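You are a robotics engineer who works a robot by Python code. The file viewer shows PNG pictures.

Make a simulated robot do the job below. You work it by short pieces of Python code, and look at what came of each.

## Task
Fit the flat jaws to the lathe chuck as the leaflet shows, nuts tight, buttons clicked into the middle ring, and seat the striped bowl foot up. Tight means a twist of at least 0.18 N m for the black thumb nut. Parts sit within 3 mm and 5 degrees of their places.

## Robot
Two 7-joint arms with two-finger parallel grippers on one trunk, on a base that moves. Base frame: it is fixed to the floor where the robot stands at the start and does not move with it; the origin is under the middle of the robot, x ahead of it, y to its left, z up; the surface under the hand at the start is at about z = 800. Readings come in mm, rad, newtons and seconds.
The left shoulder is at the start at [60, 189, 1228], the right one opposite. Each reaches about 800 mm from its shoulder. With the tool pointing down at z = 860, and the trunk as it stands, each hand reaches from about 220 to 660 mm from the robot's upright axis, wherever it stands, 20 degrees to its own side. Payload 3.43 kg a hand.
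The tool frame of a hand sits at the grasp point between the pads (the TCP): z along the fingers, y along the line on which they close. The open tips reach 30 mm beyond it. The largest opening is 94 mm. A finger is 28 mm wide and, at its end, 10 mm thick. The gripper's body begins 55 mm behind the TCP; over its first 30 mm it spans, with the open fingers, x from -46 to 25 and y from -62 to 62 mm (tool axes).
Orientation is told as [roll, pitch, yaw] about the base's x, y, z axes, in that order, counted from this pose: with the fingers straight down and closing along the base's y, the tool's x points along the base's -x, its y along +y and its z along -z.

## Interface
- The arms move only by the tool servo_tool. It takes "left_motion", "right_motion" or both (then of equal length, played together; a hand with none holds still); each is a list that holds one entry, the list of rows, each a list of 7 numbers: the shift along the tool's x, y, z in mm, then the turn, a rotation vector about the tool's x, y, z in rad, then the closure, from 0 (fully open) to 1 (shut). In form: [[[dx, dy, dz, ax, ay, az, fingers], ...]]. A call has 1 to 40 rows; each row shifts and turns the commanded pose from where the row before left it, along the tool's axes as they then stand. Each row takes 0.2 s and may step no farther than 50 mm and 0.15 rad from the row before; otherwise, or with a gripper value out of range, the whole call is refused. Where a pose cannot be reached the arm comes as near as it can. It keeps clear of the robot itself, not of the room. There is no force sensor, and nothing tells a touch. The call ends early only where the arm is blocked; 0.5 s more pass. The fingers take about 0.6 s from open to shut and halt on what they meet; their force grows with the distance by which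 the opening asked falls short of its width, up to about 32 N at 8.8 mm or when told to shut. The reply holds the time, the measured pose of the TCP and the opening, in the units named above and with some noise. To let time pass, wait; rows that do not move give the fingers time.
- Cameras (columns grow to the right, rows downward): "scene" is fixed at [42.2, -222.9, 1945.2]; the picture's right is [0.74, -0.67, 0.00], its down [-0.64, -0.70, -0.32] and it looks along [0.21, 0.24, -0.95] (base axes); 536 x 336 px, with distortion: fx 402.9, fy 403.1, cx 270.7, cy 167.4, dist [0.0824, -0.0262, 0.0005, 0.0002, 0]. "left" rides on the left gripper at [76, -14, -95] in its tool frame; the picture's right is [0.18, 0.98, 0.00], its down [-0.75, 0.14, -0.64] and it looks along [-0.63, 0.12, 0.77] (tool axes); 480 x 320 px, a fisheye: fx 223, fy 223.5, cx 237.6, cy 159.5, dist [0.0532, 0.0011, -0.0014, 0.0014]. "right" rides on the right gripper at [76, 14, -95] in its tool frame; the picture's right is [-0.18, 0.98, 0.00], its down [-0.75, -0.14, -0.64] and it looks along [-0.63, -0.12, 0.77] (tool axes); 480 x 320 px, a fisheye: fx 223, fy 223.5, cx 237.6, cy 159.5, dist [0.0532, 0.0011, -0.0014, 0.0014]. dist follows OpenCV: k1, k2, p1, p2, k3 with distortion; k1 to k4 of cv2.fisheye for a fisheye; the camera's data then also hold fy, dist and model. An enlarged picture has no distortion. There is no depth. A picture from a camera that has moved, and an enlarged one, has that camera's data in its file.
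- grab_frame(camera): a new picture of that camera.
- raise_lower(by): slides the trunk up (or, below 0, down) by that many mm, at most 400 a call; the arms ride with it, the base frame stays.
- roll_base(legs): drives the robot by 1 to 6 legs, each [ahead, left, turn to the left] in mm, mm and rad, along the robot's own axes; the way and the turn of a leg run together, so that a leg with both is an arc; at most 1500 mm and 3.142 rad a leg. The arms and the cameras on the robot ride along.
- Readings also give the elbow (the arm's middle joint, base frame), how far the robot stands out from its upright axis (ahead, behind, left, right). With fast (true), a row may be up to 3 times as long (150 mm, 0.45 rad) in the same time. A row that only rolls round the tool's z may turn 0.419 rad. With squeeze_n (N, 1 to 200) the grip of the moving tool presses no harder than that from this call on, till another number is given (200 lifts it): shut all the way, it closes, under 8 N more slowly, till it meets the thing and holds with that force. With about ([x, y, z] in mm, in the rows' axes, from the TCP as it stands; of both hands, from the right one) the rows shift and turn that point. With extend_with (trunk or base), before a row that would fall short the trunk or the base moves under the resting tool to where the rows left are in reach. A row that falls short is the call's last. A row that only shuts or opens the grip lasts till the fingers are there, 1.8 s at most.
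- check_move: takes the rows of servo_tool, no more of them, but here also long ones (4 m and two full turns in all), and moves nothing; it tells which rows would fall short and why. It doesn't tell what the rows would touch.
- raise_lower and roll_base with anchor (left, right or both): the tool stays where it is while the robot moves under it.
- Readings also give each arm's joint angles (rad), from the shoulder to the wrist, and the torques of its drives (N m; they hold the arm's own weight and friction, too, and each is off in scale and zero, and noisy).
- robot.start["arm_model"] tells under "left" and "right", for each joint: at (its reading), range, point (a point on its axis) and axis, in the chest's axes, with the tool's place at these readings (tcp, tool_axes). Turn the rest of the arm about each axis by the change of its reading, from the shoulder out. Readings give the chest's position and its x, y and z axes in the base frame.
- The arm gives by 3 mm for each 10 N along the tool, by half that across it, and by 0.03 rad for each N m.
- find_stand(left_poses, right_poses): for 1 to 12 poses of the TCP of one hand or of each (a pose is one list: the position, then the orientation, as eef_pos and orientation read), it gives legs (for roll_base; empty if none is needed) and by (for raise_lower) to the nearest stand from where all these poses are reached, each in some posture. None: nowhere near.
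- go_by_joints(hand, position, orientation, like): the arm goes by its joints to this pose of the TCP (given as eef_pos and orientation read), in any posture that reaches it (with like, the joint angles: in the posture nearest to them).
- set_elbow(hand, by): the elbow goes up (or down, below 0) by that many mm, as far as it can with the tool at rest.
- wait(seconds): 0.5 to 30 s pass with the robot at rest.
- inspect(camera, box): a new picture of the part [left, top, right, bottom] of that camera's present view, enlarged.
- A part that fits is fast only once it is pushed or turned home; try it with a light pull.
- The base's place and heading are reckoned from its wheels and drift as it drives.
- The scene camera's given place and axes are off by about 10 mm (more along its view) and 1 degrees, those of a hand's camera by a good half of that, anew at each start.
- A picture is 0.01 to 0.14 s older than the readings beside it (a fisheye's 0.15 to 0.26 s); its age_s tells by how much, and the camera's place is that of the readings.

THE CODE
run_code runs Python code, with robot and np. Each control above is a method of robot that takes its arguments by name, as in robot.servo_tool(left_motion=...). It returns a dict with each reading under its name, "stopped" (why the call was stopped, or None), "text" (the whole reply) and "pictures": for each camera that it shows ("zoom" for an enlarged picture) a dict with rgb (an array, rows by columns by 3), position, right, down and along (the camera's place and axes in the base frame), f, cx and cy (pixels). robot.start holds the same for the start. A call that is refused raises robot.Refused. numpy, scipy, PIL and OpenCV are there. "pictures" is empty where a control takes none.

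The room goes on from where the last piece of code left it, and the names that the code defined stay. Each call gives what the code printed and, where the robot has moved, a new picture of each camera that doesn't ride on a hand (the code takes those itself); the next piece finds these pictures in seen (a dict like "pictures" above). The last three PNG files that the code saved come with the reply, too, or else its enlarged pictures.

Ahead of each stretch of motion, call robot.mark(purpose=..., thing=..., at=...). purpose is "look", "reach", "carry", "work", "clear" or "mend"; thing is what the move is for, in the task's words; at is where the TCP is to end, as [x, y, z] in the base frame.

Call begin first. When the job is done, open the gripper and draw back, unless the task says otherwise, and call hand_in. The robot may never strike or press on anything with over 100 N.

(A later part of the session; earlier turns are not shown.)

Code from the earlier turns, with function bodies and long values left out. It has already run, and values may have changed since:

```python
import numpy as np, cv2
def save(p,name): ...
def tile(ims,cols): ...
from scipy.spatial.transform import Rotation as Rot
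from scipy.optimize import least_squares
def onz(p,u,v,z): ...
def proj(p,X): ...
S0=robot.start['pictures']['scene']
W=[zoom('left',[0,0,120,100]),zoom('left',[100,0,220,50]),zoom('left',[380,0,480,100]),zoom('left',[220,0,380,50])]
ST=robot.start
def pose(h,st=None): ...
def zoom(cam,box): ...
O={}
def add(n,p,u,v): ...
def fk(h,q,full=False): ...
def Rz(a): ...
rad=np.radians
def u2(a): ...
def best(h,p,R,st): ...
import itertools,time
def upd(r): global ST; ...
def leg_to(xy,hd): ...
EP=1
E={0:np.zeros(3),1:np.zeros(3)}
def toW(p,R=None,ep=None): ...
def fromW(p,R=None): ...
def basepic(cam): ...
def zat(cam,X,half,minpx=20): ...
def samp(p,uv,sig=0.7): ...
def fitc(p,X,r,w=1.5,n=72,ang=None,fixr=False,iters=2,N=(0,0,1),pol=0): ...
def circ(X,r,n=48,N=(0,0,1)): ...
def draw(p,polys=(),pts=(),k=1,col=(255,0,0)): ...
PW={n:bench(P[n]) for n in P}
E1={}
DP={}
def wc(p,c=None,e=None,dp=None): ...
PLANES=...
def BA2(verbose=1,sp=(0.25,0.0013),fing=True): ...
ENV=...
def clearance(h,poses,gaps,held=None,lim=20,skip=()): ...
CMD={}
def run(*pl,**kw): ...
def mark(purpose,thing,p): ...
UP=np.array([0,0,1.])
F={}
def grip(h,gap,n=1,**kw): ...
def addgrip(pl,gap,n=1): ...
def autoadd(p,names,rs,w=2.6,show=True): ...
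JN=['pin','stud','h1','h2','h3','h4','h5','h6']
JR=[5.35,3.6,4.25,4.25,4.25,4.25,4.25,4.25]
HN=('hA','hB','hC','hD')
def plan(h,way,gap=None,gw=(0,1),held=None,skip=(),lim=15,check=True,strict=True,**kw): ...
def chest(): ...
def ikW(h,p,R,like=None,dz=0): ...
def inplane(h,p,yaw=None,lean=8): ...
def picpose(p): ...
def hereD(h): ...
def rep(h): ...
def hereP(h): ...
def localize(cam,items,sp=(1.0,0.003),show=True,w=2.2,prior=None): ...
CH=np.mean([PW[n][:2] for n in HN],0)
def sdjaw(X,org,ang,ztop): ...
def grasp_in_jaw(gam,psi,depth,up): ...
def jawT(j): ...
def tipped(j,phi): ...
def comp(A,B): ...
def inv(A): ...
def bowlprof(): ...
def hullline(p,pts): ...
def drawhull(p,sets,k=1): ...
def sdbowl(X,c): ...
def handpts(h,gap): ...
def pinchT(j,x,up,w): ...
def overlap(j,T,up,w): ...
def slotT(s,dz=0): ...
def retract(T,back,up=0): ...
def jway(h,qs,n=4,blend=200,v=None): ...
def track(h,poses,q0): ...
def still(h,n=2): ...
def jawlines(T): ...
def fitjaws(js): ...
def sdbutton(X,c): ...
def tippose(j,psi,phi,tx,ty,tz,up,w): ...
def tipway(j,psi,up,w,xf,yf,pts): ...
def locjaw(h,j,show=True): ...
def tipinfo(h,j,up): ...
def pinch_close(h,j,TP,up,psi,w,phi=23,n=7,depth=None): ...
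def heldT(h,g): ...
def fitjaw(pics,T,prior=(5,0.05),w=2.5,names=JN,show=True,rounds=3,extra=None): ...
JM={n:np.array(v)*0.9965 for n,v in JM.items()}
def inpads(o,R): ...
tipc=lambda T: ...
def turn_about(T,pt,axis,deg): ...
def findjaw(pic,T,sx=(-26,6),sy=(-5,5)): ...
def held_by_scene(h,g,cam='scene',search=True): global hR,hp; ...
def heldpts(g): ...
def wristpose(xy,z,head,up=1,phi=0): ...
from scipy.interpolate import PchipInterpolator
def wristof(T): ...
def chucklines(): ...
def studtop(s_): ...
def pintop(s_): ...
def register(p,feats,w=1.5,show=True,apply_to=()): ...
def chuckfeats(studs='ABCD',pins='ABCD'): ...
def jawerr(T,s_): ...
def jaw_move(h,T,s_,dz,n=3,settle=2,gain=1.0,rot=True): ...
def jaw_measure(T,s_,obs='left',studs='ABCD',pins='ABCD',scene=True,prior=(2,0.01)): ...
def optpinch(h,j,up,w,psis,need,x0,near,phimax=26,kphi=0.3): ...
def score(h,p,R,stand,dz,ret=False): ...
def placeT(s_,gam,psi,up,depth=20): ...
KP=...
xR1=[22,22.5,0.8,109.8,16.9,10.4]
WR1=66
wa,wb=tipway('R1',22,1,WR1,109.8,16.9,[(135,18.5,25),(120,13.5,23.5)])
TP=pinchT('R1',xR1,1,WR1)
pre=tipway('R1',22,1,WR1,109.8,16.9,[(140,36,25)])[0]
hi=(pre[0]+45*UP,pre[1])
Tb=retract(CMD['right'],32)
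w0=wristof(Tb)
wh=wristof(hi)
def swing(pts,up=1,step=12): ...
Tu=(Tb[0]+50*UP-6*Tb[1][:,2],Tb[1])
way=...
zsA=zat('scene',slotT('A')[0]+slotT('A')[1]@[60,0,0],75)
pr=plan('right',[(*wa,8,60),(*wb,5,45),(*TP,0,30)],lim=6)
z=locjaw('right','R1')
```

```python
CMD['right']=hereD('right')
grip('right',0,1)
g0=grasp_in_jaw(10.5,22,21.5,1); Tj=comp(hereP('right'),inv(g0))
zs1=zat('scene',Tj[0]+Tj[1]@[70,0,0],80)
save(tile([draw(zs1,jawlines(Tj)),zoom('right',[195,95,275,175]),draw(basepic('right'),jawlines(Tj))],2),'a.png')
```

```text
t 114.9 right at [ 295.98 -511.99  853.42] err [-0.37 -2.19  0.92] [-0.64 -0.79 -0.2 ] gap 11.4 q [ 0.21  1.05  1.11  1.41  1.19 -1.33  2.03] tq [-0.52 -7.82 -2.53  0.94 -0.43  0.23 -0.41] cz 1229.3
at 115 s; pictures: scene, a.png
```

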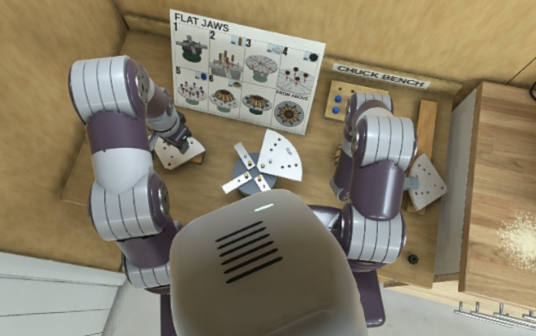

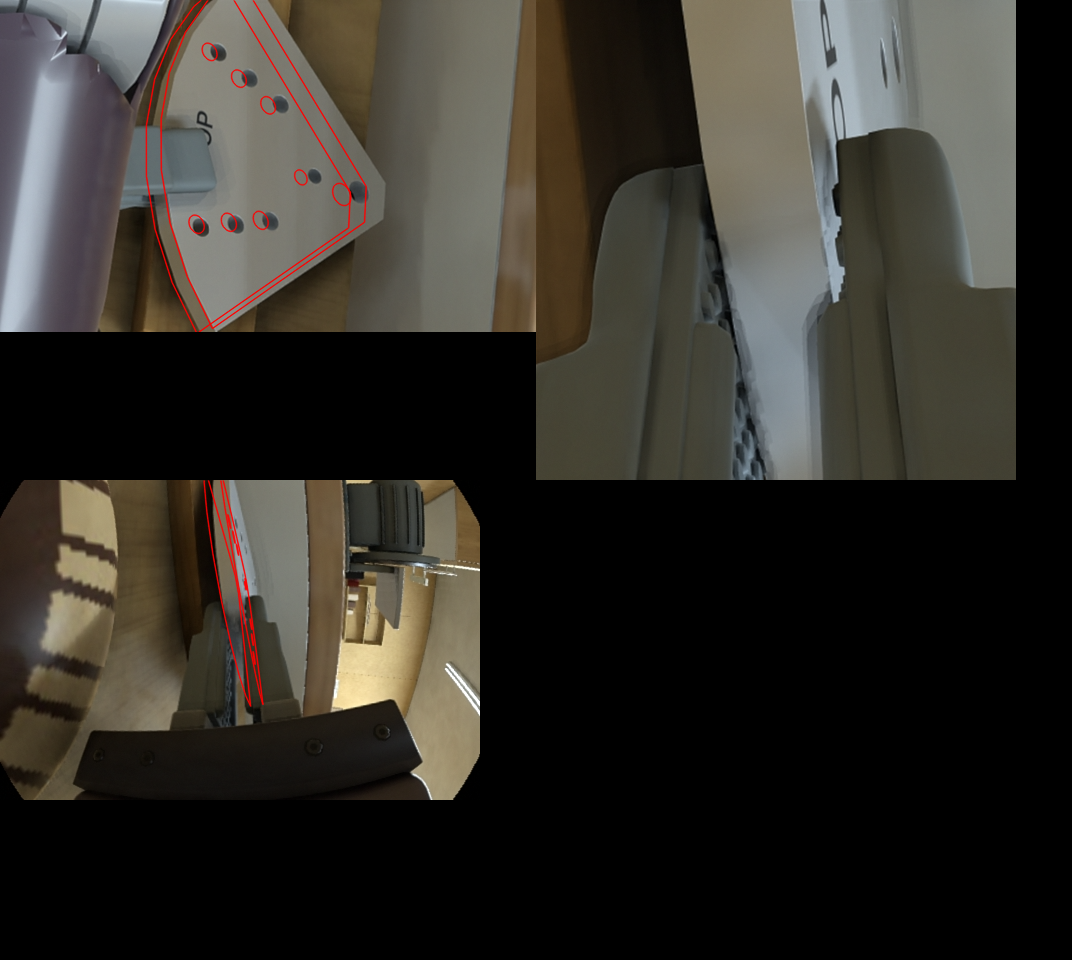

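```python
ENV.pop('R1'); gR1=grasp_in_jaw(10.5,22,19,1)
p0,Rn=CMD['right']; Tl=wristpose([215,-360],985,-55,1)
pr=plan('right',[(p0+[-2,3,40],Rn,30,70),(*Tl,0,150)],held=heldpts(gR1),lim=15,w=0.55); addgrip(pr,0,1)
mark('carry','flat jaw',comp(slotT('B'),gR1)[0]); run(pr)
T2,gR1,zs1=held_by_scene('right',gR1)
save(tile([draw(zs1,jawlines(T2)),zoom('right',[195,95,275,175])],2),'a.png')
print(np.degrees(np.arctan2(-gR1[1][1,2],-gR1[1][0,2])))
for st in[(-70,90,0),(-70,110,-5),(-60,100,-8),(-80,120,-10)]:
    print(st,{n:np.round(best(h,*T_,st),2).tolist() for n,(h,T_) in dict(B=('right',comp(slotT('B',10),gR1)),L2=KP['L2_45'],D=KP['D45']).items()},round(float(score('right',*comp(slotT('B',10),gR1),st,0)),2))
```

```text
right 10 rows; clearance {('body', 'bowl'): (8.9, 0), ('held', 'table'): (6.1, 0), ('held', 'battR'): (-2.3, 0)}
t 117.5 right at [ 333.59 -529.96  984.2 ] err [ 1.01 -2.03 -0.8 ] [0.29 0.12 0.18] gap 9.7 q [ 0.38  0.8   1.2   1.61  0.97 -1.84  1.95] tq [  0.36 -10.11  -4.52   0.2    0.8   -2.03   0.06] cz 1228.5
coarse 94.2 (np.float64(0.0), np.float64(1.0))
jaw fit n=8 maxres px 0.16 sd [0.31 0.26 0.63 0.24 0.23 0.11]
jaw [ 392.44 -657.61  987.65] [103.83  -0.66   0.45] tip [110.03  15.66  -5.  ] axis tilt [ 0.24 89.47  0.47]
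21.345801268066964
(-70, 90, 0) {'B': [0.37, -80.0], 'L2': [0.33, -80.0], 'D': [0.46, 80.0]} 0.37
(-70, 110, -5) {'B': [0.41, -80.0], 'L2': [0.36, -80.0], 'D': [0.46, 160.0]} 0.41
(-60, 100, -8) {'B': [0.42, -80.0], 'L2': [0.33, -80.0], 'D': [0.45, 80.0]} 0.42
(-80, 120, -10) {'B': [0.43, -80.0], 'L2': [0.36, -80.0], 'D': [0.45, 80.0]} 0.43
at 117 s; pictures: scene, a.png
```

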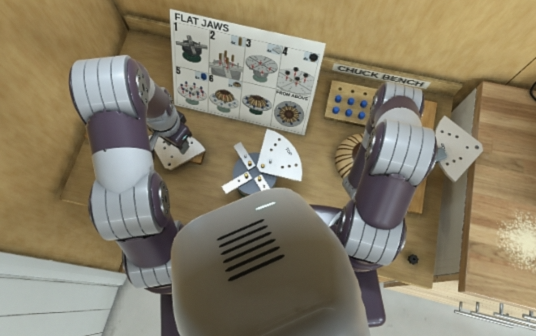

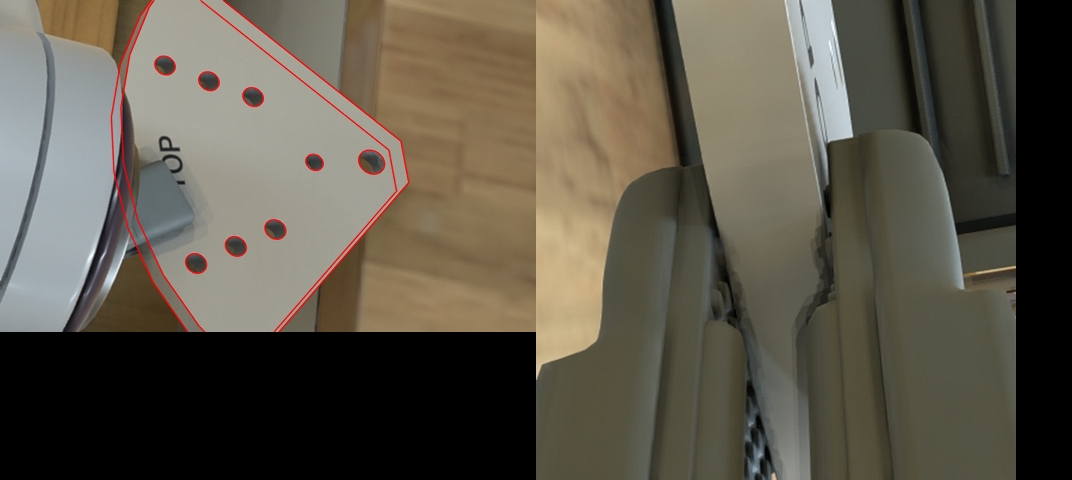

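```python
def robotW():
    x,y,h=ST['robot x, y, heading']; return toW(np.array([x,y,0.]))[:2],h-rad(35)+E[EP][2]
def legW(st):
    xy=fromW([st[0],st[1],0])[:2]; return leg_to(xy,rad(st[2])+rad(35)-E[EP][2])
def ride(h,lg,n=12):
    c,hd=robotW(); p,R=hereP(h); out=[]
    for u in np.linspace(0,1,n):
        t=lg[2]*u; V=np.eye(2)*u if abs(lg[2])<1e-4 else np.array([[np.sin(t),-(1-np.cos(t))],[1-np.cos(t),np.sin(t)]])/lg[2]
        d=Rz(hd)@np.r_[V@lg[:2],0]; out.append((np.r_[c,0]+d+Rz(t)@(p-np.r_[c,0]),Rz(t)@R))
    return out
print(robotW()); lg=legW((-70,100,-5)); print(lg)
ps=ride('right',lg); print(ps[-1][0],wristof(ps[-1]),clearance('right',ps,10,heldpts(gR1),lim=60))
save(tile([zoom('scene',[0,150,150,290]),zoom('left',[380,0,480,80])],2),'a.png')
```

```text
(array([ -63.06, -196.96]), np.float64(0.33898169745349305))
[30.62585366866807, 297.73374964988915, -0.42624816005320953]
[ 153.48 -367.2   984.2 ] [np.float64(-79.24140112268239), np.float64(115.21656803968753), np.float64(-165.80612905655647), np.float64(985.302530616223)] {('wrist', 'jawA'): (57.3, 6), ('wrist', 'chuck'): (41.4, 11), ('wrist', 'studs'): (53.0, 11)}
at 117 s; pictures: a.png
```

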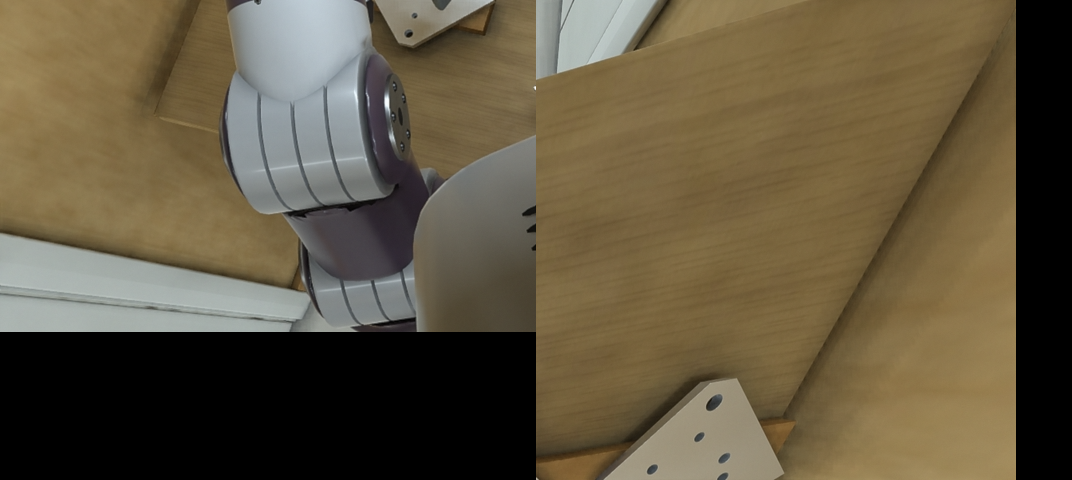

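```python
zz=zoom('scene',[0,150,150,290]); print('door foot',onz(wc(zz),310,298,0),onz(wc(zz),292,328,0),'leg',onz(wc(zz),296,288,0),'table corner',onz(wc(zz),160,117,800))
assert onz(wc(zz),292,328,0)[1]>430
mark('carry','flat jaw',comp(slotT('B'),gR1)[0])
r=upd(robot.roll_base(legs=[lg],anchor='left')); print(r['text'])
EP=2; E[2]=E[1].copy(); CMD.clear()
zl2=zat('left',np.r_[CH,920],50); zlL=zat('left',[250,163,830],60)
save(tile([draw(zl2,jawlines(slotT('A'))+chucklines()),draw(zlL,jawlines(jawT('L2')))],2),'a.png')
```

```text
door foot [-137.96  458.38    0.  ] [-199.21  473.56    0.  ] leg [-126.17  491.34    0.  ] table corner [ 42.48 437.34 800.  ]
time_s: 123.7
left_eef_pos: [123.0, 217.7, 991.2]
left_orientation: [0.002, 0.001, 0.257]
left_finger_gap: 34.0
left_joint angles: [-0.571, 0.276, 0.616, 2.065, -0.007, 0.185, 0.312]
left_joint torques: [-0.35, -9.33, -7.18, -2.2, -0.01, 0.12, -0.04]
left_elbow: [35.5, 220.1, 1457.7]
right_eef_pos: [339.2, -218.4, 984.5]
right_orientation: [1.567, 0.001, -2.344]
right_finger_gap: 9.7
right_joint angles: [0.379, 0.801, 1.197, 1.604, 0.969, -1.841, 1.946]
right_joint torques: [0.78, -10.06, -4.53, -0.09, 0.68, -1.98, 0.09]
right_elbow: [277.8, -64.0, 1244.1]
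trunk travel left (down, up): [-803.0, 187.0]
robot x, y, heading: [-108.2, 38.7, 0.522]
stands out: [362.0, 234.0, 278.0, 477.0]
chest position: [-107.2, 36.5, 1230.4]
chest axes: [[0.8666, 0.4991, -0.0013], [-0.4991, 0.8666, 0.0009], [0.0016, -0.0001, 1.0]]
at 124 s; pictures: scene, a.png
```

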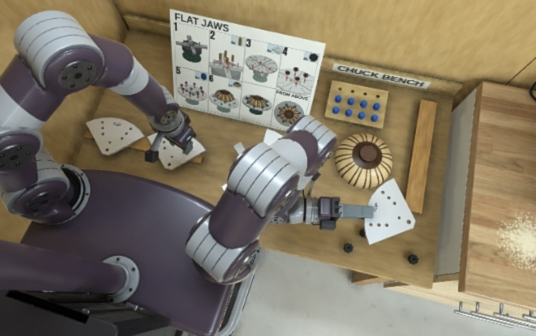

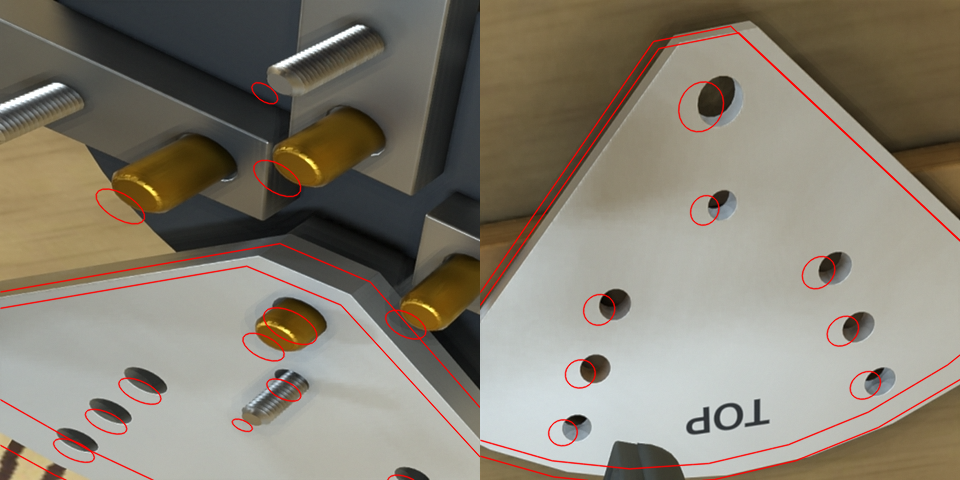

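```python
def holeitems(pic,T,names=JN): return [(pic,T[0]+T[1]@np.r_[JM[n],0],r0) for n,r0 in zip(JN,JR) if n in names]
RING=['h1','h2','h3','h4','h5','h6']
def coarse_shift(items,rng=10):
    a=np.linspace(0,2*np.pi,10,endpoint=False); ring=np.stack([np.cos(a),np.sin(a),0*a],1); best=None; qs={id(p):wc(p) for p,_,_ in items}
    groups={}
    for p,X,r0 in items: groups.setdefault(id(p),[p,[],[]]); groups[id(p)][1].append(X+0.55*r0*ring); groups[id(p)][2].append(X+(r0+2)*ring)
    for dx in np.arange(-rng,rng+.1,1.):
        for dy in np.arange(-rng,rng+.1,1.):
            sc=0
            for k,(p,i_,o_) in groups.items():
                v=samp(p,proj(qs[k],np.concatenate(o_)+[dx,dy,0])).mean(-1)-samp(p,proj(qs[k],np.concatenate(i_)+[dx,dy,0])).mean(-1); sc+=np.nansum(v)
            if best is None or sc>best[0]: best=(sc,dx,dy)
    return np.array(best[1:])
def reloc(items,rng=10):
    d=coarse_shift(items,rng); E[EP][:2]-=d; keys=sorted({(p['cam'],p['t']) for p,_,_ in items})
    for rnd in range(2):
        obs=[]
        for p,X,r0 in items:
            uv=proj(wc(p),X)[0]
            if not(10<uv[0]<p['rgb'].shape[1]-10 and 10<uv[1]<p['rgb'].shape[0]-10): continue
            Xf,rr,rms,inl=fitc(p,X,r0,2.2 if rnd==0 else 1,iters=3)
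            if inl>0.55 and abs(rr-r0)<0.3: obs.append((p,X,proj(wc(p),Xf)[0]))
        e0=E[EP].copy(); sg=np.r_[[0.7]*3,[0.002]*3]
        pri={k:np.r_[(pose(k[0])[0]-basepic(k[0])['tp'])/2,0,0,0] for k in keys}
        def res(x):
            r=[x]
            for p,X,uv in obs:
                i=3+6*keys.index((p['cam'],p['t'])); r.append((proj(wc(p,e=e0+x[:3]*[5,5,.015],dp=pri[keys[(i-3)//6]]+x[i:i+6]*sg),X)[0]-uv)/0.6)
            return np.concatenate(r)
        s=least_squares(res,np.zeros(3+6*len(keys)),loss='soft_l1',f_scale=2); E[EP]=e0+s.x[:3]*[5,5,.015]
        for i,k in enumerate(keys): DP[k]=pri[k]+s.x[3+6*i:9+6*i]*sg
    print('coarse',d,'E',E[EP][:2],np.degrees(E[EP][2]),'n',len(obs),'maxres px %.2f'%(np.abs(s.fun[len(s.x):]).max()*.6),{k:DP[k][:3] for k in keys})
SEAT={}
SEAT['A']=fitjaw([zsA],slotT('A'),prior=((1,1,.05),(1e-4,1e-4,.01)),names=RING); jawerr(SEAT['A'],'A')
zlA=zat('left',slotT('A')[0]+slotT('A')[1]@[85,0,0],45); zlL1=zat('left',[250,352,830],60)
reloc(holeitems(zlL,jawT('L2'))+holeitems(zlL1,jawT('L1'))+holeitems(zlA,SEAT['A'],RING))
print(robotW(),hereD('left')[0],hereP('right')[0])
save(tile([draw(zl2,jawlines(SEAT['A'])+chucklines()),draw(zlL,jawlines(jawT('L2')))],2),'a.png')
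```

```text
jaw fit n=6 maxres px 0.18 sd [0.08 0.07 0.05 0.01 0.01 0.1 ]
pin hole [-0.25 -0.15 -0.  ] stud hole [-0.25 -0.27 -0.  ] yaw,pitch,roll [-0.3  0.  -0. ]
coarse [-1.  3.] E [ 1.82 -3.31] -0.05727615161125312 n 18 maxres px 0.53 {('left', 123.7): array([0.65, 0.06, 0.13])}
(array([-64.42,  90.74]), np.float64(-0.0898648956265031)) [227.08 104.79 990.9 ] [ 154.3  -375.92  984.29]
at 124 s; pictures: a.png
```

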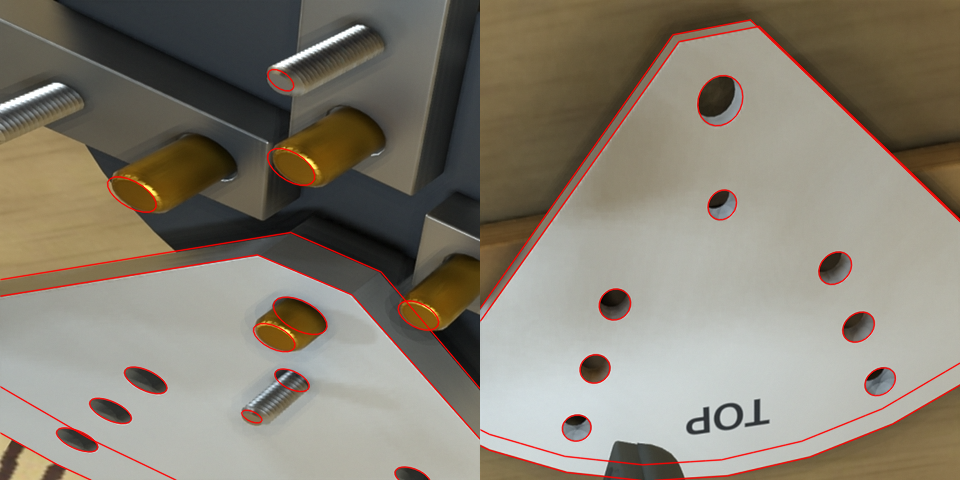

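```python
CMD['right']=hereP('right'); CMD['left']=hereD('left')
TB=comp(slotT('B',32),gR1); hB_=wristof(TB); print(wristof(CMD['right']),hB_)
way=swing([wristof(CMD['right']),(-35,125,-275,975),(15,95,-355,962),(hB_[0],hB_[1],hB_[2],hB_[3]+10)])+[(TB[0]+10*UP,TB[1],15),(*TB,0,50)]
pr=plan('right',way,held=heldpts(gR1),lim=32,w=0.72,v=240); addgrip(pr,0,3)
run(pr)
Tj=comp(hereP('right'),inv(gR1))
zl=zat('left',Tj[0]+Tj[1]@[55,0,-10],55); zs1=zat('scene',Tj[0]+Tj[1]@[50,0,-10],70)
save(tile([draw(z,jawlines(Tj)+chucklines()) for z in(zl,zs1)],2),'a.png')
```

```text
[np.float64(-79.45037703817178), np.float64(116.76323159432494), np.float64(-174.385600891785), np.float64(985.1030068449058)] [np.float64(66.04580126806695), np.float64(56.82267918029355), np.float64(-394.9839927024859), np.float64(934.9797818904348)]
right 21 rows; clearance {('finger', 'jawA'): (24.2, 16), ('held', 'studs'): (8.5, 20), ('held', 'pins'): (13.5, 20), ('finger', 'chuck'): (25.3, 20), ('held', 'jawA'): (22.4, 20), ('held', 'chuck'): (31.3, 20)}
t 128.7 right at [ 140.48 -206.99  936.49] err [ 0.42  0.66 -0.17] [-0.3  -0.33  0.02] gap 9.7 q [ 1.21  1.03  1.    1.1  -2.46 -1.58  1.58] tq [  0.69 -11.61  -4.28   0.13   0.14  -2.09  -0.07] cz 1226.9
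at 129 s; pictures: scene, a.png
```

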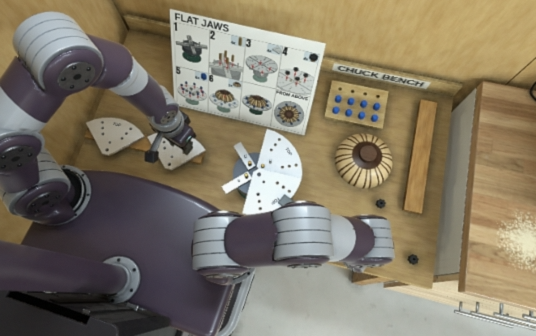

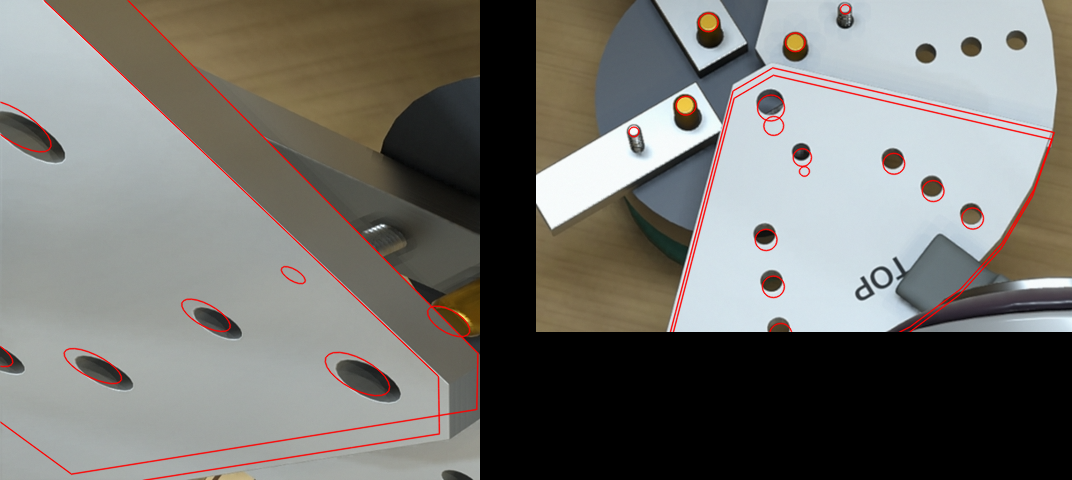

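```python
zs2=zat('scene',np.r_[CH,920],48); d=register(zs2,chuckfeats('ACD','CD')); SSH=d/zs2['f']
def zscene(X,half):
    z=zat('scene',X,half); z['cx']+=SSH[0]*z['f']; z['cy']+=SSH[1]*z['f']; return z
zsA=zscene(slotT('A')[0]+slotT('A')[1]@[80,0,0],60); SEAT['A']=fitjaw([zsA],slotT('A'),prior=((1,1,.05),(1e-4,1e-4,.01)),names=RING); jawerr(SEAT['A'],'A')
def obs_register(obs,s_,seats,pins):
    z2=zat(obs,np.r_[CH,920],36); items=[(z2,pintop(k),3.8) for k in pins]
    for k in seats: items+=holeitems(zat(obs,SEAT[k][0]+SEAT[k][1]@[88,0,0],42),SEAT[k],RING)
    localize(obs,items,sp=(1.2,0.002),w=1.8); return z2
def jaw_measure(T,s_,obs='left',seats='A',pins='CD',scene=True,prior=(2,0.01),search=False):
    pics=[]
    if scene:
        zs1=zscene(T[0]+T[1]@[62,0,-10],70); pics.append(zs1)
        if search: T=findjaw(zs1,T,(-5,5),(-5,5))
    if obs:
        z2=obs_register(obs,s_,seats,pins); pics+=[zat(obs,T[0]+T[1]@[45,0,0],28),zat(obs,T[0]+T[1]@[88,0,0],45)]
        if search and not scene: T=findjaw(pics[-1],T,(-5,5),(-5,5))
    if scene and search: T=fitjaw([zs1],T,prior=(1.5,0.01),show=False)
    T=fitjaw(pics,T,prior=prior,w=2.); jawerr(T,s_)
    save(tile([draw(z,jawlines(T)+chucklines()) for z in pics+([z2] if obs else [])],2),'a.png'); return T
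T=jaw_measure(Tj,'B',search=True)
```

```text
scene shift px [ 0.03 -2.01] [('tA', [0.55, 0.13], 1.95), ('tC', [0.48, 0.14], 1.96), ('pC', [0.78, 0.31], 3.99), ('pD', [0.59, -0.13], 4.07)]
jaw fit n=6 maxres px 0.15 sd [0.06 0.06 0.05 0.01 0.01 0.08]
pin hole [-0.54 -0.81 -0.  ] stud hole [-0.54 -0.93 -0.  ] yaw,pitch,roll [-0.28  0.   -0.  ]
coarse 161.6 (np.float64(-1.0), np.float64(1.0))
left loc n=4 [-0.67  0.91  1.21] [-0.06  0.26 -0.32] maxres 4.5 r [3.7  3.69 4.16 4.21] true-cmd [-0.34  1.07  1.32]
jaw fit n=15 maxres px 1.23 sd [0.02 0.06 0.04 0.06 0.09 0.05]
pin hole [-2.08  0.25 32.05] stud hole [-2.08  0.08 32.31] yaw,pitch,roll [-0.42 -0.64 -0.05]
at 129 s; pictures: a.png
```

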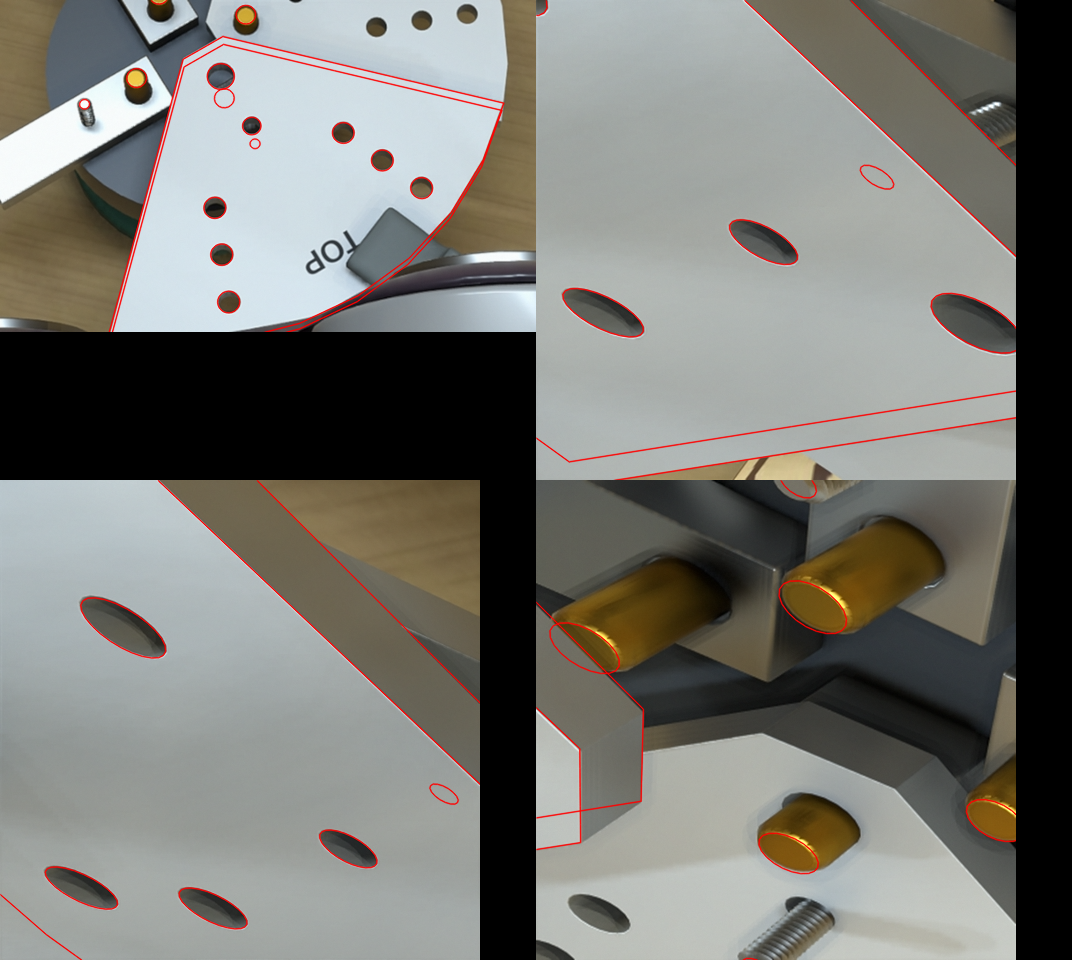

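```python
for n in('tA','tB','tC','tD'): O[n]=[]
zsS=zat('scene',np.r_[CH,920],52); zlS=zat('left',studtop('C'),9); zlD=zat('left',studtop('D'),9); zlAA=zat('left',studtop('A'),9); zlA=zat('left',SEAT['A'][0]+SEAT['A'][1]@[88,0,0],42); zsA0=zat('scene',SEAT['A'][0]+SEAT['A'][1]@[80,0,0],60)
for p in(E1['rch'],E1['lch'],F['lch'],F['lD'],W[0]):
    p['tp'],p['tR']=picpose(p)
ims=[]
for p in(E1['rch'],E1['lch'],E1['sch'],F['lch'],zsS,zlS,zlD,zlAA):
    L=[]
    for k in'ABCD':
        X=studtop(k); uv=proj(wc(p),X)[0]
        if not(12<uv[0]<p['rgb'].shape[1]-12 and 12<uv[1]<p['rgb'].shape[0]-12) or (p is zsS and k=='B'): continue
        best=None
        for dx,dy in itertools.product((-.7,0,.7),repeat=2):
            Xf,rr,rms,inl=fitc(p,X+[dx,dy,0],2.0,0.7,iters=2,n=40)
            if abs(rr-2.0)<0.15 and (best is None or inl-rms>best[0]): best=(inl-rms,Xf,rr,inl)
        if best and best[3]>0.6: add('t'+k,p,*proj(wc(p),best[1])[0]); L.append(circ(best[1],best[2])); print(p['cam'],k,(best[1]-X).round(2),round(best[2],2),round(best[3],2))
    ims.append(draw(p,L))
save(tile(ims,4),'a.png')
```

```text
right A [0.27 0.94 0.  ] 1.97 0.65
right B [-0.15  1.06  0.  ] 2.02 0.95
right D [0.03 1.13 0.  ] 2.11 0.72
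left D [ 0.24 -0.18  0.  ] 1.99 1.0
scene A [0.53 0.35 0.  ] 1.92 0.98
scene B [0.61 0.35 0.  ] 1.93 1.0
scene C [0.6  0.28 0.  ] 1.95 1.0
scene D [0.54 0.23 0.  ] 1.92 1.0
left C [ 0.14 -0.93  0.  ] 2.0 0.88
left D [ 0.36 -0.95  0.  ] 2.07 0.85
scene A [0.57 0.2  0.  ] 1.89 0.98
scene C [0.71 0.25 0.  ] 1.95 1.0
scene D [0.55 0.19 0.  ] 1.94 1.0
left C [ 0.19 -1.09  0.  ] 2.01 0.95
left D [ 0.68 -0.9   0.  ] 2.0 0.88
left A [ 0.4  -1.25  0.  ] 2.01 0.98
at 129 s; pictures: none, as the robot has not moved
```

```python
PLANES[5]=['tA','tB','tC','tD']; PW['tC']=studtop('C')
for n in RING: PW['A'+n]=SEAT['A'][0]+SEAT['A'][1]@np.r_[JM[n],0]
PLANES.append(['A'+n for n in RING])
for p in(zsA0,zlA): autoadd(p,['A'+n for n in RING],[4.25]*6,w=1.8,show=False)
zlL=zat('left',[250,163,830],60); autoadd(zlL,['L2'+n for n in JN],JR,w=2,show=False)
zlL1=zat('left',[250,352,830],60); autoadd(zlL1,['L1'+n for n in JN],JR,w=2,show=False)
s=BA2(1,sp=(0.9,0.002))
print({n:PW[n] for n in HN+('tA','tB','tC','tD','Ah1','Ah2','L2pin')})
M=np.array([r0*u2(rad(a))[:2] for r0 in(25.9,49.85) for a in(315,225,135,45)]); Y=np.array([PW[n][:2] for n in HN+('tA','tB','tC','tD')])
s_=least_squares(lambda x:(M@Rz(x[2])[:2,:2].T+x[:2]-Y).ravel(),[*CH,0]); CH=s_.x[:2]; CHA=np.degrees(s_.x[2]); ZS=np.mean([PW[n][2] for n in HN]); HST=PW['tA'][2]-ZS; print(CH,CHA,ZS,HST,s_.fun)
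SLOT={'A':315+CHA,'B':225+CHA,'C':135+CHA,'D':45+CHA}
def studtop(s_): return np.r_[CH,ZS+HST]+49.85*u2(rad(SLOT[s_]))
fitjaws(['L1','L2']); ZT=PW['L2pin'][2]-30.2
zs2=zat('scene',np.r_[CH,920],48); d=register(zs2,chuckfeats('ACD','')); SSH=d/zs2['f']
zsA=zscene(slotT('A')[0]+slotT('A')[1]@[80,0,0],60); SEAT['A']=fitjaw([zsA],slotT('A'),prior=((1,1,.05),(1e-4,1e-4,.01)),names=RING); jawerr(SEAT['A'],'A')
def obs_register(obs,s_,seats,studs):
    z2=zat(obs,np.r_[CH,920],36); items=[(zat(obs,studtop(k),9),studtop(k),2.0) for k in studs]
    for k in seats: items+=holeitems(zat(obs,SEAT[k][0]+SEAT[k][1]@[88,0,0],42),SEAT[k],RING)
    key=(obs,z2['t']); localize(obs,items[len(studs):] or items,sp=(1.2,0.002),w=1.8,show=False); localize(obs,items,sp=(1.,0.002),w=0.7,prior=DP[key]); return z2
T=jaw_measure(T,'B',pins='ACD')
```

```text
scene [-2.54  2.01 11.47] [-0.61  0.1   0.38] +- [1.84 2.11 2.  ] [0.09 0.08 0.13]
left [ 2.29  1.1  -6.7 ] [-0.25  0.13 -0.08] +- [0.82 0.75 0.92] [0.07 0.09 0.12]
right [ 0.5  -0.62 10.07] [-0.59  0.08  0.4 ] +- [0.53 0.53 0.79] [0.09 0.09 0.12]
{1: array([ 0.71,  0.89, -0.34]), 2: array([ 1.61, -3.33, -0.24])} cost 108.0 353
R2c1 [ 417.53 -540.15  830.2 ] [3.3 0.6 1.3]
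{'hA': array([ 237.63, -110.09,  899.89]), 'hB': array([ 201.02, -109.85,  899.93]), 'hC': array([201.18, -73.29, 899.91]), 'hD': array([237.84, -73.47, 899.91]), 'tA': array([ 254.53, -127.07,  924.03]), 'tB': array([ 184.03, -126.63,  924.08]), 'tC': array([184.42, -56.25, 924.09]), 'tD': array([254.86, -56.61, 924.06]), 'Ah1': array([ 324.37, -136.7 ,  909.97]), 'Ah2': array([ 306.96, -129.25,  909.97]), 'L2pin': array([206.78, 164.82, 830.26])}
[219.44 -91.66] -0.30883460966583043 899.9102438842576 24.117877999303005 [ 0.02  0.02  0.01 -0.02  0.04  0.05  0.01  0.02 -0.03 -0.03 -0.03 -0.08 -0.04  0.03  0.02  0.01]
L1 [181.77 354.23] -0.2932835299912537 scale 0.9999 0.03559076466206079 830.2706611749801
L2 [180.88 164.93] -0.2827237267256757 scale 1.0000 0.03947230630436138 830.2608799553516
scene shift px [ 0.5  -0.83] [('tA', [0.54, -0.06], 2.25), ('tC', [0.15, -0.1], 1.94), ('tD', [0.08, -0.07], 1.95)]
jaw fit n=6 maxres px 0.07 sd [0.06 0.06 0.05 0.01 0.01 0.08]
pin hole [-0.5  -0.66 -0.  ] stud hole [-0.5  -0.77 -0.  ] yaw,pitch,roll [-0.27  0.   -0.  ]
left loc n=5 [ 0.61 -0.17  0.11] [-0.    0.09 -0.07] maxres 1.6 r [2.   2.   1.99 4.19 4.21] true-cmd [-0.54  0.64  0.6 ]
jaw fit n=15 maxres px 0.63 sd [0.02 0.06 0.04 0.05 0.08 0.04]
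pin hole [-2.22  0.31 31.92] stud hole [-2.22  0.16 32.1 ] yaw,pitch,roll [-0.36 -0.43  0.09]
at 129 s; pictures: a.png
```

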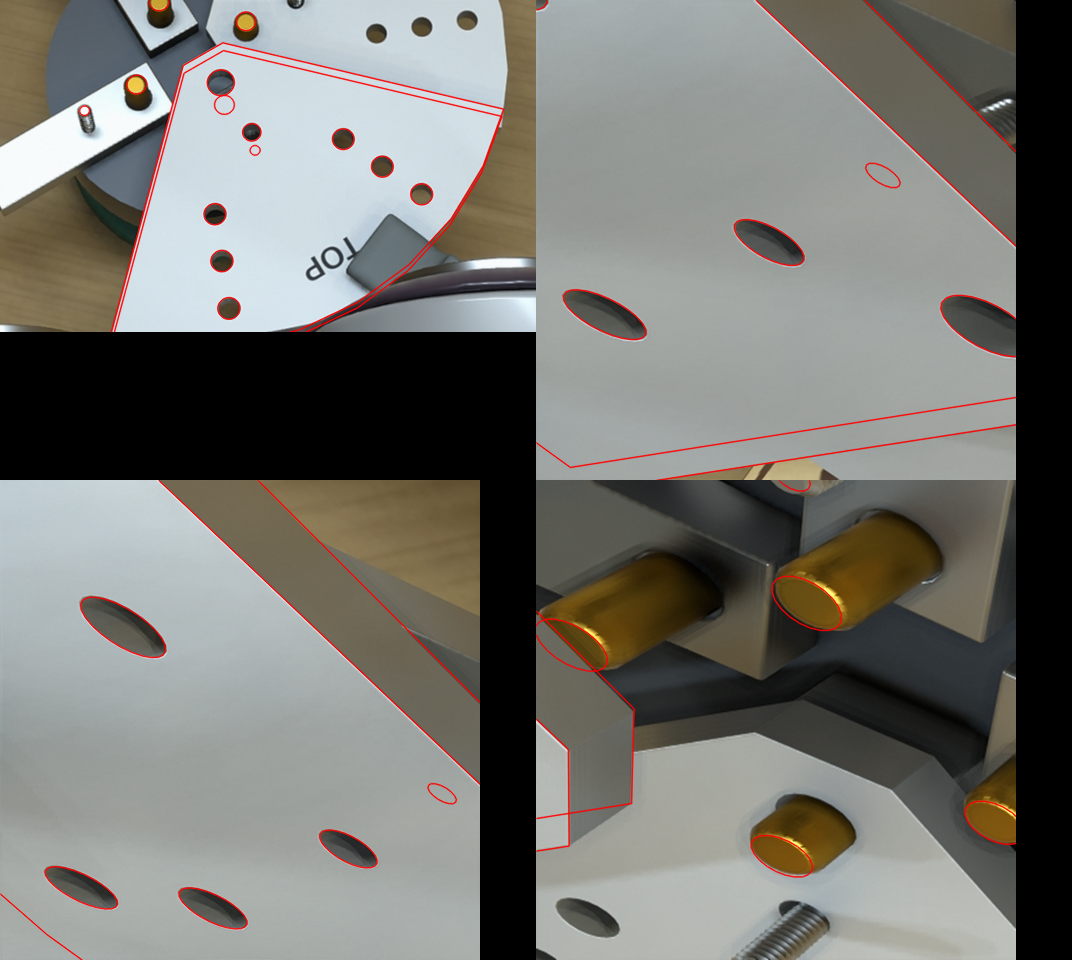

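```python
SSH=np.zeros(2)
zsA=zscene(slotT('A')[0]+slotT('A')[1]@[80,0,0],60); SEAT['A']=fitjaw([zsA],slotT('A'),prior=((1,1,.05),(1e-4,1e-4,.01)),names=RING); jawerr(SEAT['A'],'A')
T=jaw_measure(T,'B',pins='ACD')
T=jaw_move('right',T,'B',26.8); T=jaw_measure(T,'B',pins='ACD')
```

```text
jaw fit n=6 maxres px 0.06 sd [0.06 0.06 0.05 0.01 0.01 0.08]
pin hole [-0.26 -0.52 -0.  ] stud hole [-0.26 -0.63 -0.  ] yaw,pitch,roll [-0.28  0.   -0.  ]
left loc n=5 [-0.01 -0.36  0.11] [0.04 0.01 0.02] maxres 1.8 r [1.99 1.99 1.99 4.2  4.28] true-cmd [-0.87  0.53  0.47]
jaw fit n=15 maxres px 0.84 sd [0.02 0.06 0.04 0.05 0.08 0.04]
pin hole [-2.27  0.42 31.87] stud hole [-2.27  0.29 32.02] yaw,pitch,roll [-0.29 -0.37  0.13]
t 130.6 right at [ 138.71 -208.66  930.42] err [ 0.07  0.64 -0.38] [-0.1  -0.   -0.05] gap 9.7 q [ 1.22  1.07  0.99  1.07 -2.47 -1.59  1.58] tq [  0.72 -11.33  -4.67   0.     0.    -2.01   0.01] cz 1226.9
left loc n=5 [ 0.12 -0.43  0.07] [0.05 0.02 0.01] maxres 1.8 r [1.98 1.99 1.98 4.22 4.21] true-cmd [-0.84  0.39  0.48]
jaw fit n=15 maxres px 0.86 sd [0.02 0.06 0.04 0.05 0.08 0.04]
pin hole [-0.61 -0.09 26.79] stud hole [-0.62 -0.01 26.58] yaw,pitch,roll [ 0.2   0.49 -0.37]
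at 131 s; pictures: scene, a.png
```

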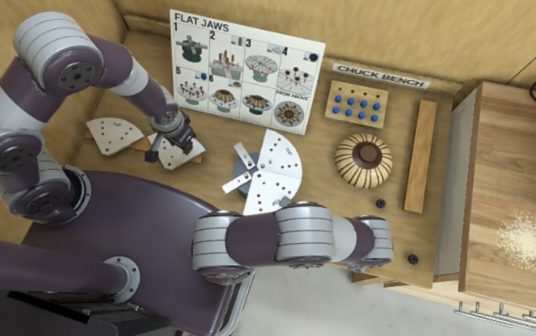

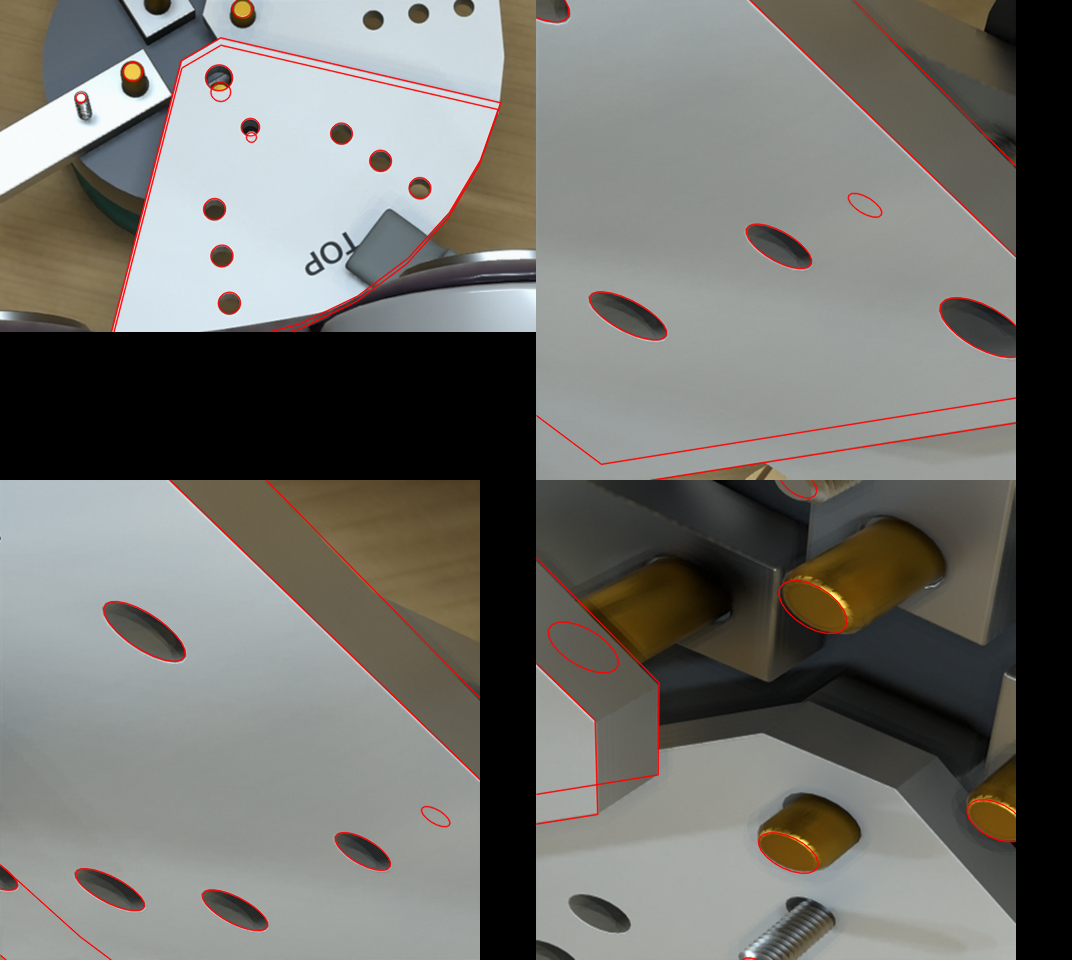

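```python
def jaw_down(h,T,s_,obs,seats,studs,scene=True):
    T=jaw_move(h,T,s_,14,n=4,rot=False,gain=0.9); T=jaw_measure(T,s_,obs,seats,studs,scene,prior=(2,0.02)); o,R=slotT(s_)
    e=Rot.from_matrix(R.T@T[1]).as_euler('ZYX',degrees=True); dz=(T[0]+T[1]@[38,0,0])[2]-o[2]
    assert abs(dz-14)<2 and np.abs(e).max()<1.5,'not down'
    T=jaw_move(h,T,s_,-0.6,n=4,settle=1,rot=False,gain=0.5)
    mark('clear','flat jaw',CMD[h][0]-35*CMD[h][1][:,2]); grip(h,26,1)
    T=jaw_measure(slotT(s_),s_,obs,seats,studs,scene,prior=(2,0.02)); return T
T=jaw_down('right',T,'B','left','A','ACD')
```

```text
t 131.8 right at [ 138.23 -208.75  917.28] err [-0.04  0.96 -0.85] [-0.11 -0.08 -0.06] gap 9.7 q [ 1.22  1.12  0.97  1.03 -2.47 -1.59  1.58] tq [  0.62 -11.42  -3.74   0.63  -0.16  -1.93   0.07] cz 1226.9
left loc n=5 [ 0.24 -0.63 -0.07] [0.05 0.   0.03] maxres 2.9 r [2.   2.   2.   4.14 4.24] true-cmd [-0.82  0.26  0.43]
jaw fit n=17 maxres px 0.73 sd [0.02 0.05 0.04 0.04 0.06 0.04]
pin hole [ 0.1  -0.87 13.84] stud hole [ 0.1  -0.87 13.62] yaw,pitch,roll [-0.01  0.53 -0.38]
t 133.2 right at [ 138.71 -208.94  904.45] err [0.1  1.05 0.63] [-0.13 -0.11 -0.01] gap 9.7 q [ 1.22  1.19  0.95  0.99 -2.47 -1.6   1.58] tq [  0.95 -11.34  -4.45  -0.4   -0.03  -1.66  -0.07] cz 1227.0
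t 133.7 right at [ 139.   -208.89  904.57] err [0.38 1.1  0.75] [-0.05 -0.08 -0.02] gap 25.5 q [ 1.22  1.19  0.95  0.99 -2.46 -1.6   1.59] tq [  0.53 -10.71  -4.53  -0.45   0.05  -1.28  -0.04] cz 1226.9
left loc n=5 [ 0.   -0.45  0.05] [ 0.04 -0.    0.03] maxres 1.6 r [2.01 1.99 2.01 4.21 4.24] true-cmd [-1.09  0.44  0.43]
jaw fit n=15 maxres px 0.92 sd [0.02 0.06 0.05 0.06 0.07 0.04]
pin hole [ 0.04 -0.79  0.15] stud hole [ 0.04 -0.78  0.14] yaw,pitch,roll [ 0.04  0.04 -0.06]
at 134 s; pictures: scene, a.png
```

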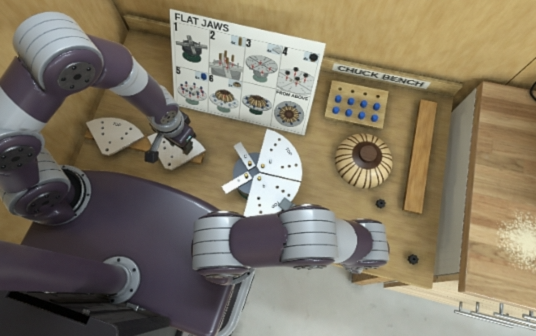

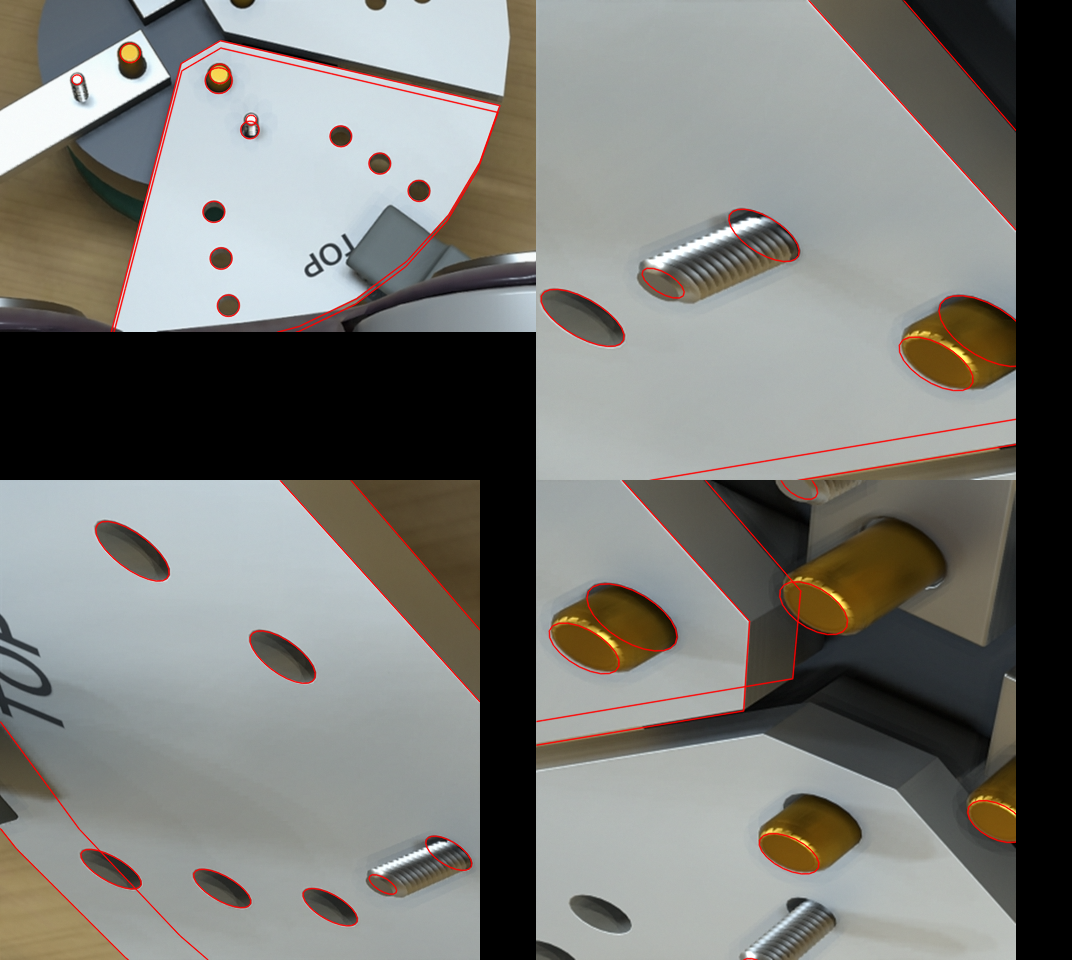

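```python
SEAT['B']=T; ENV['jawB']=lambda X:sdjaw(X,CH,SLOT['B'],ZS+10); BET=np.radians(np.arange(80,230,2.0))
def sight(h,q,X):
    c,A=chest(); p,R,pts,_=fk(h,q,True); Pw=np.array([toW(c+A@x) for x in list(pts)+[p]]); o=wc(S0)['position']; d=(X-o)/np.linalg.norm(X-o)
    Sg=np.concatenate([np.linspace(a,b,10) for a,b in zip(Pw[:-1],Pw[1:])]); return np.linalg.norm(np.cross(Sg-o,d),axis=1).min()
q0=np.array(ST['right_joint angles']); CMD['right']=(hereP('right')[0]*.5+.5*CMD['right'][0],CMD['right'][1])
Tb=retract(CMD['right'],32); Tu=(Tb[0]+60*UP-10*Tb[1][:,2],Tb[1])
for pk,yaw in[((170,-340,1000),-10),((140,-350,1000),-10),((130,-380,1000),-10)]:
    Tp=(np.array(pk,float),inplane('right',pk,rad(yaw),lean=14)); Q=ikW('right',*Tp,[0.7,0.6,0.4,2.0,0,-0.2,-0.7]); print(pk,Q,[round(sight('right',Q,X)) for X in(studtop('D'),studtop('C'),pintop('D'))])
xL2=optpinch('left','L2',-1,62,(45,45.01),(2.2,1.3,2,4,20),[45,21,0,114,22,10],['leaflet','wall','L1'])
TP=pinchT('L2',xL2,-1,62); print(ikW('left',*TP)[::3]); print(ikW('left',*TP,dz=-60)[::3])
```

```text
(170, -340, 1000) [ 0.79  0.37  0.4   2.26  0.   -0.14 -0.71] [74, 52, 61]
(140, -350, 1000) [ 0.89  0.38  0.38  2.32  0.   -0.18 -0.81] [83, 59, 71]
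(130, -380, 1000) [ 0.97  0.37  0.42  2.21  0.   -0.11 -0.89] [91, 64, 78]
L2 -1 62 x [ 45.   21.5   1.2 114.8  22.6  10.5] gam 15.3 overlap [ 8.6 17.3 23.9] cons [-0.   0.  -0.  15.2  0.  50.2 39.9]
[[ 0.23  1.4   0.97  0.11 -2.54 -1.74  1.93]
 [ 0.23  1.38  0.83  0.38 -2.55 -1.65  1.87]
 [ 0.23  1.42  0.59  0.68 -2.55 -1.57  1.81]
 [ 0.23  1.59  0.12  1.08 -2.55 -1.48  1.75]]
[[ 0.23  1.1   1.26  0.05 -2.53 -1.8   1.97]
 [ 0.23  1.07  1.11  0.33 -2.54 -1.71  1.91]
 [ 0.23  1.1   0.91  0.62 -2.55 -1.63  1.85]
 [ 0.23  1.19  0.61  0.93 -2.55 -1.54  1.79]
 [ 0.23  1.45 -0.01  1.38 -2.55 -1.45  1.74]]
at 134 s; pictures: none, as the robot has not moved
```

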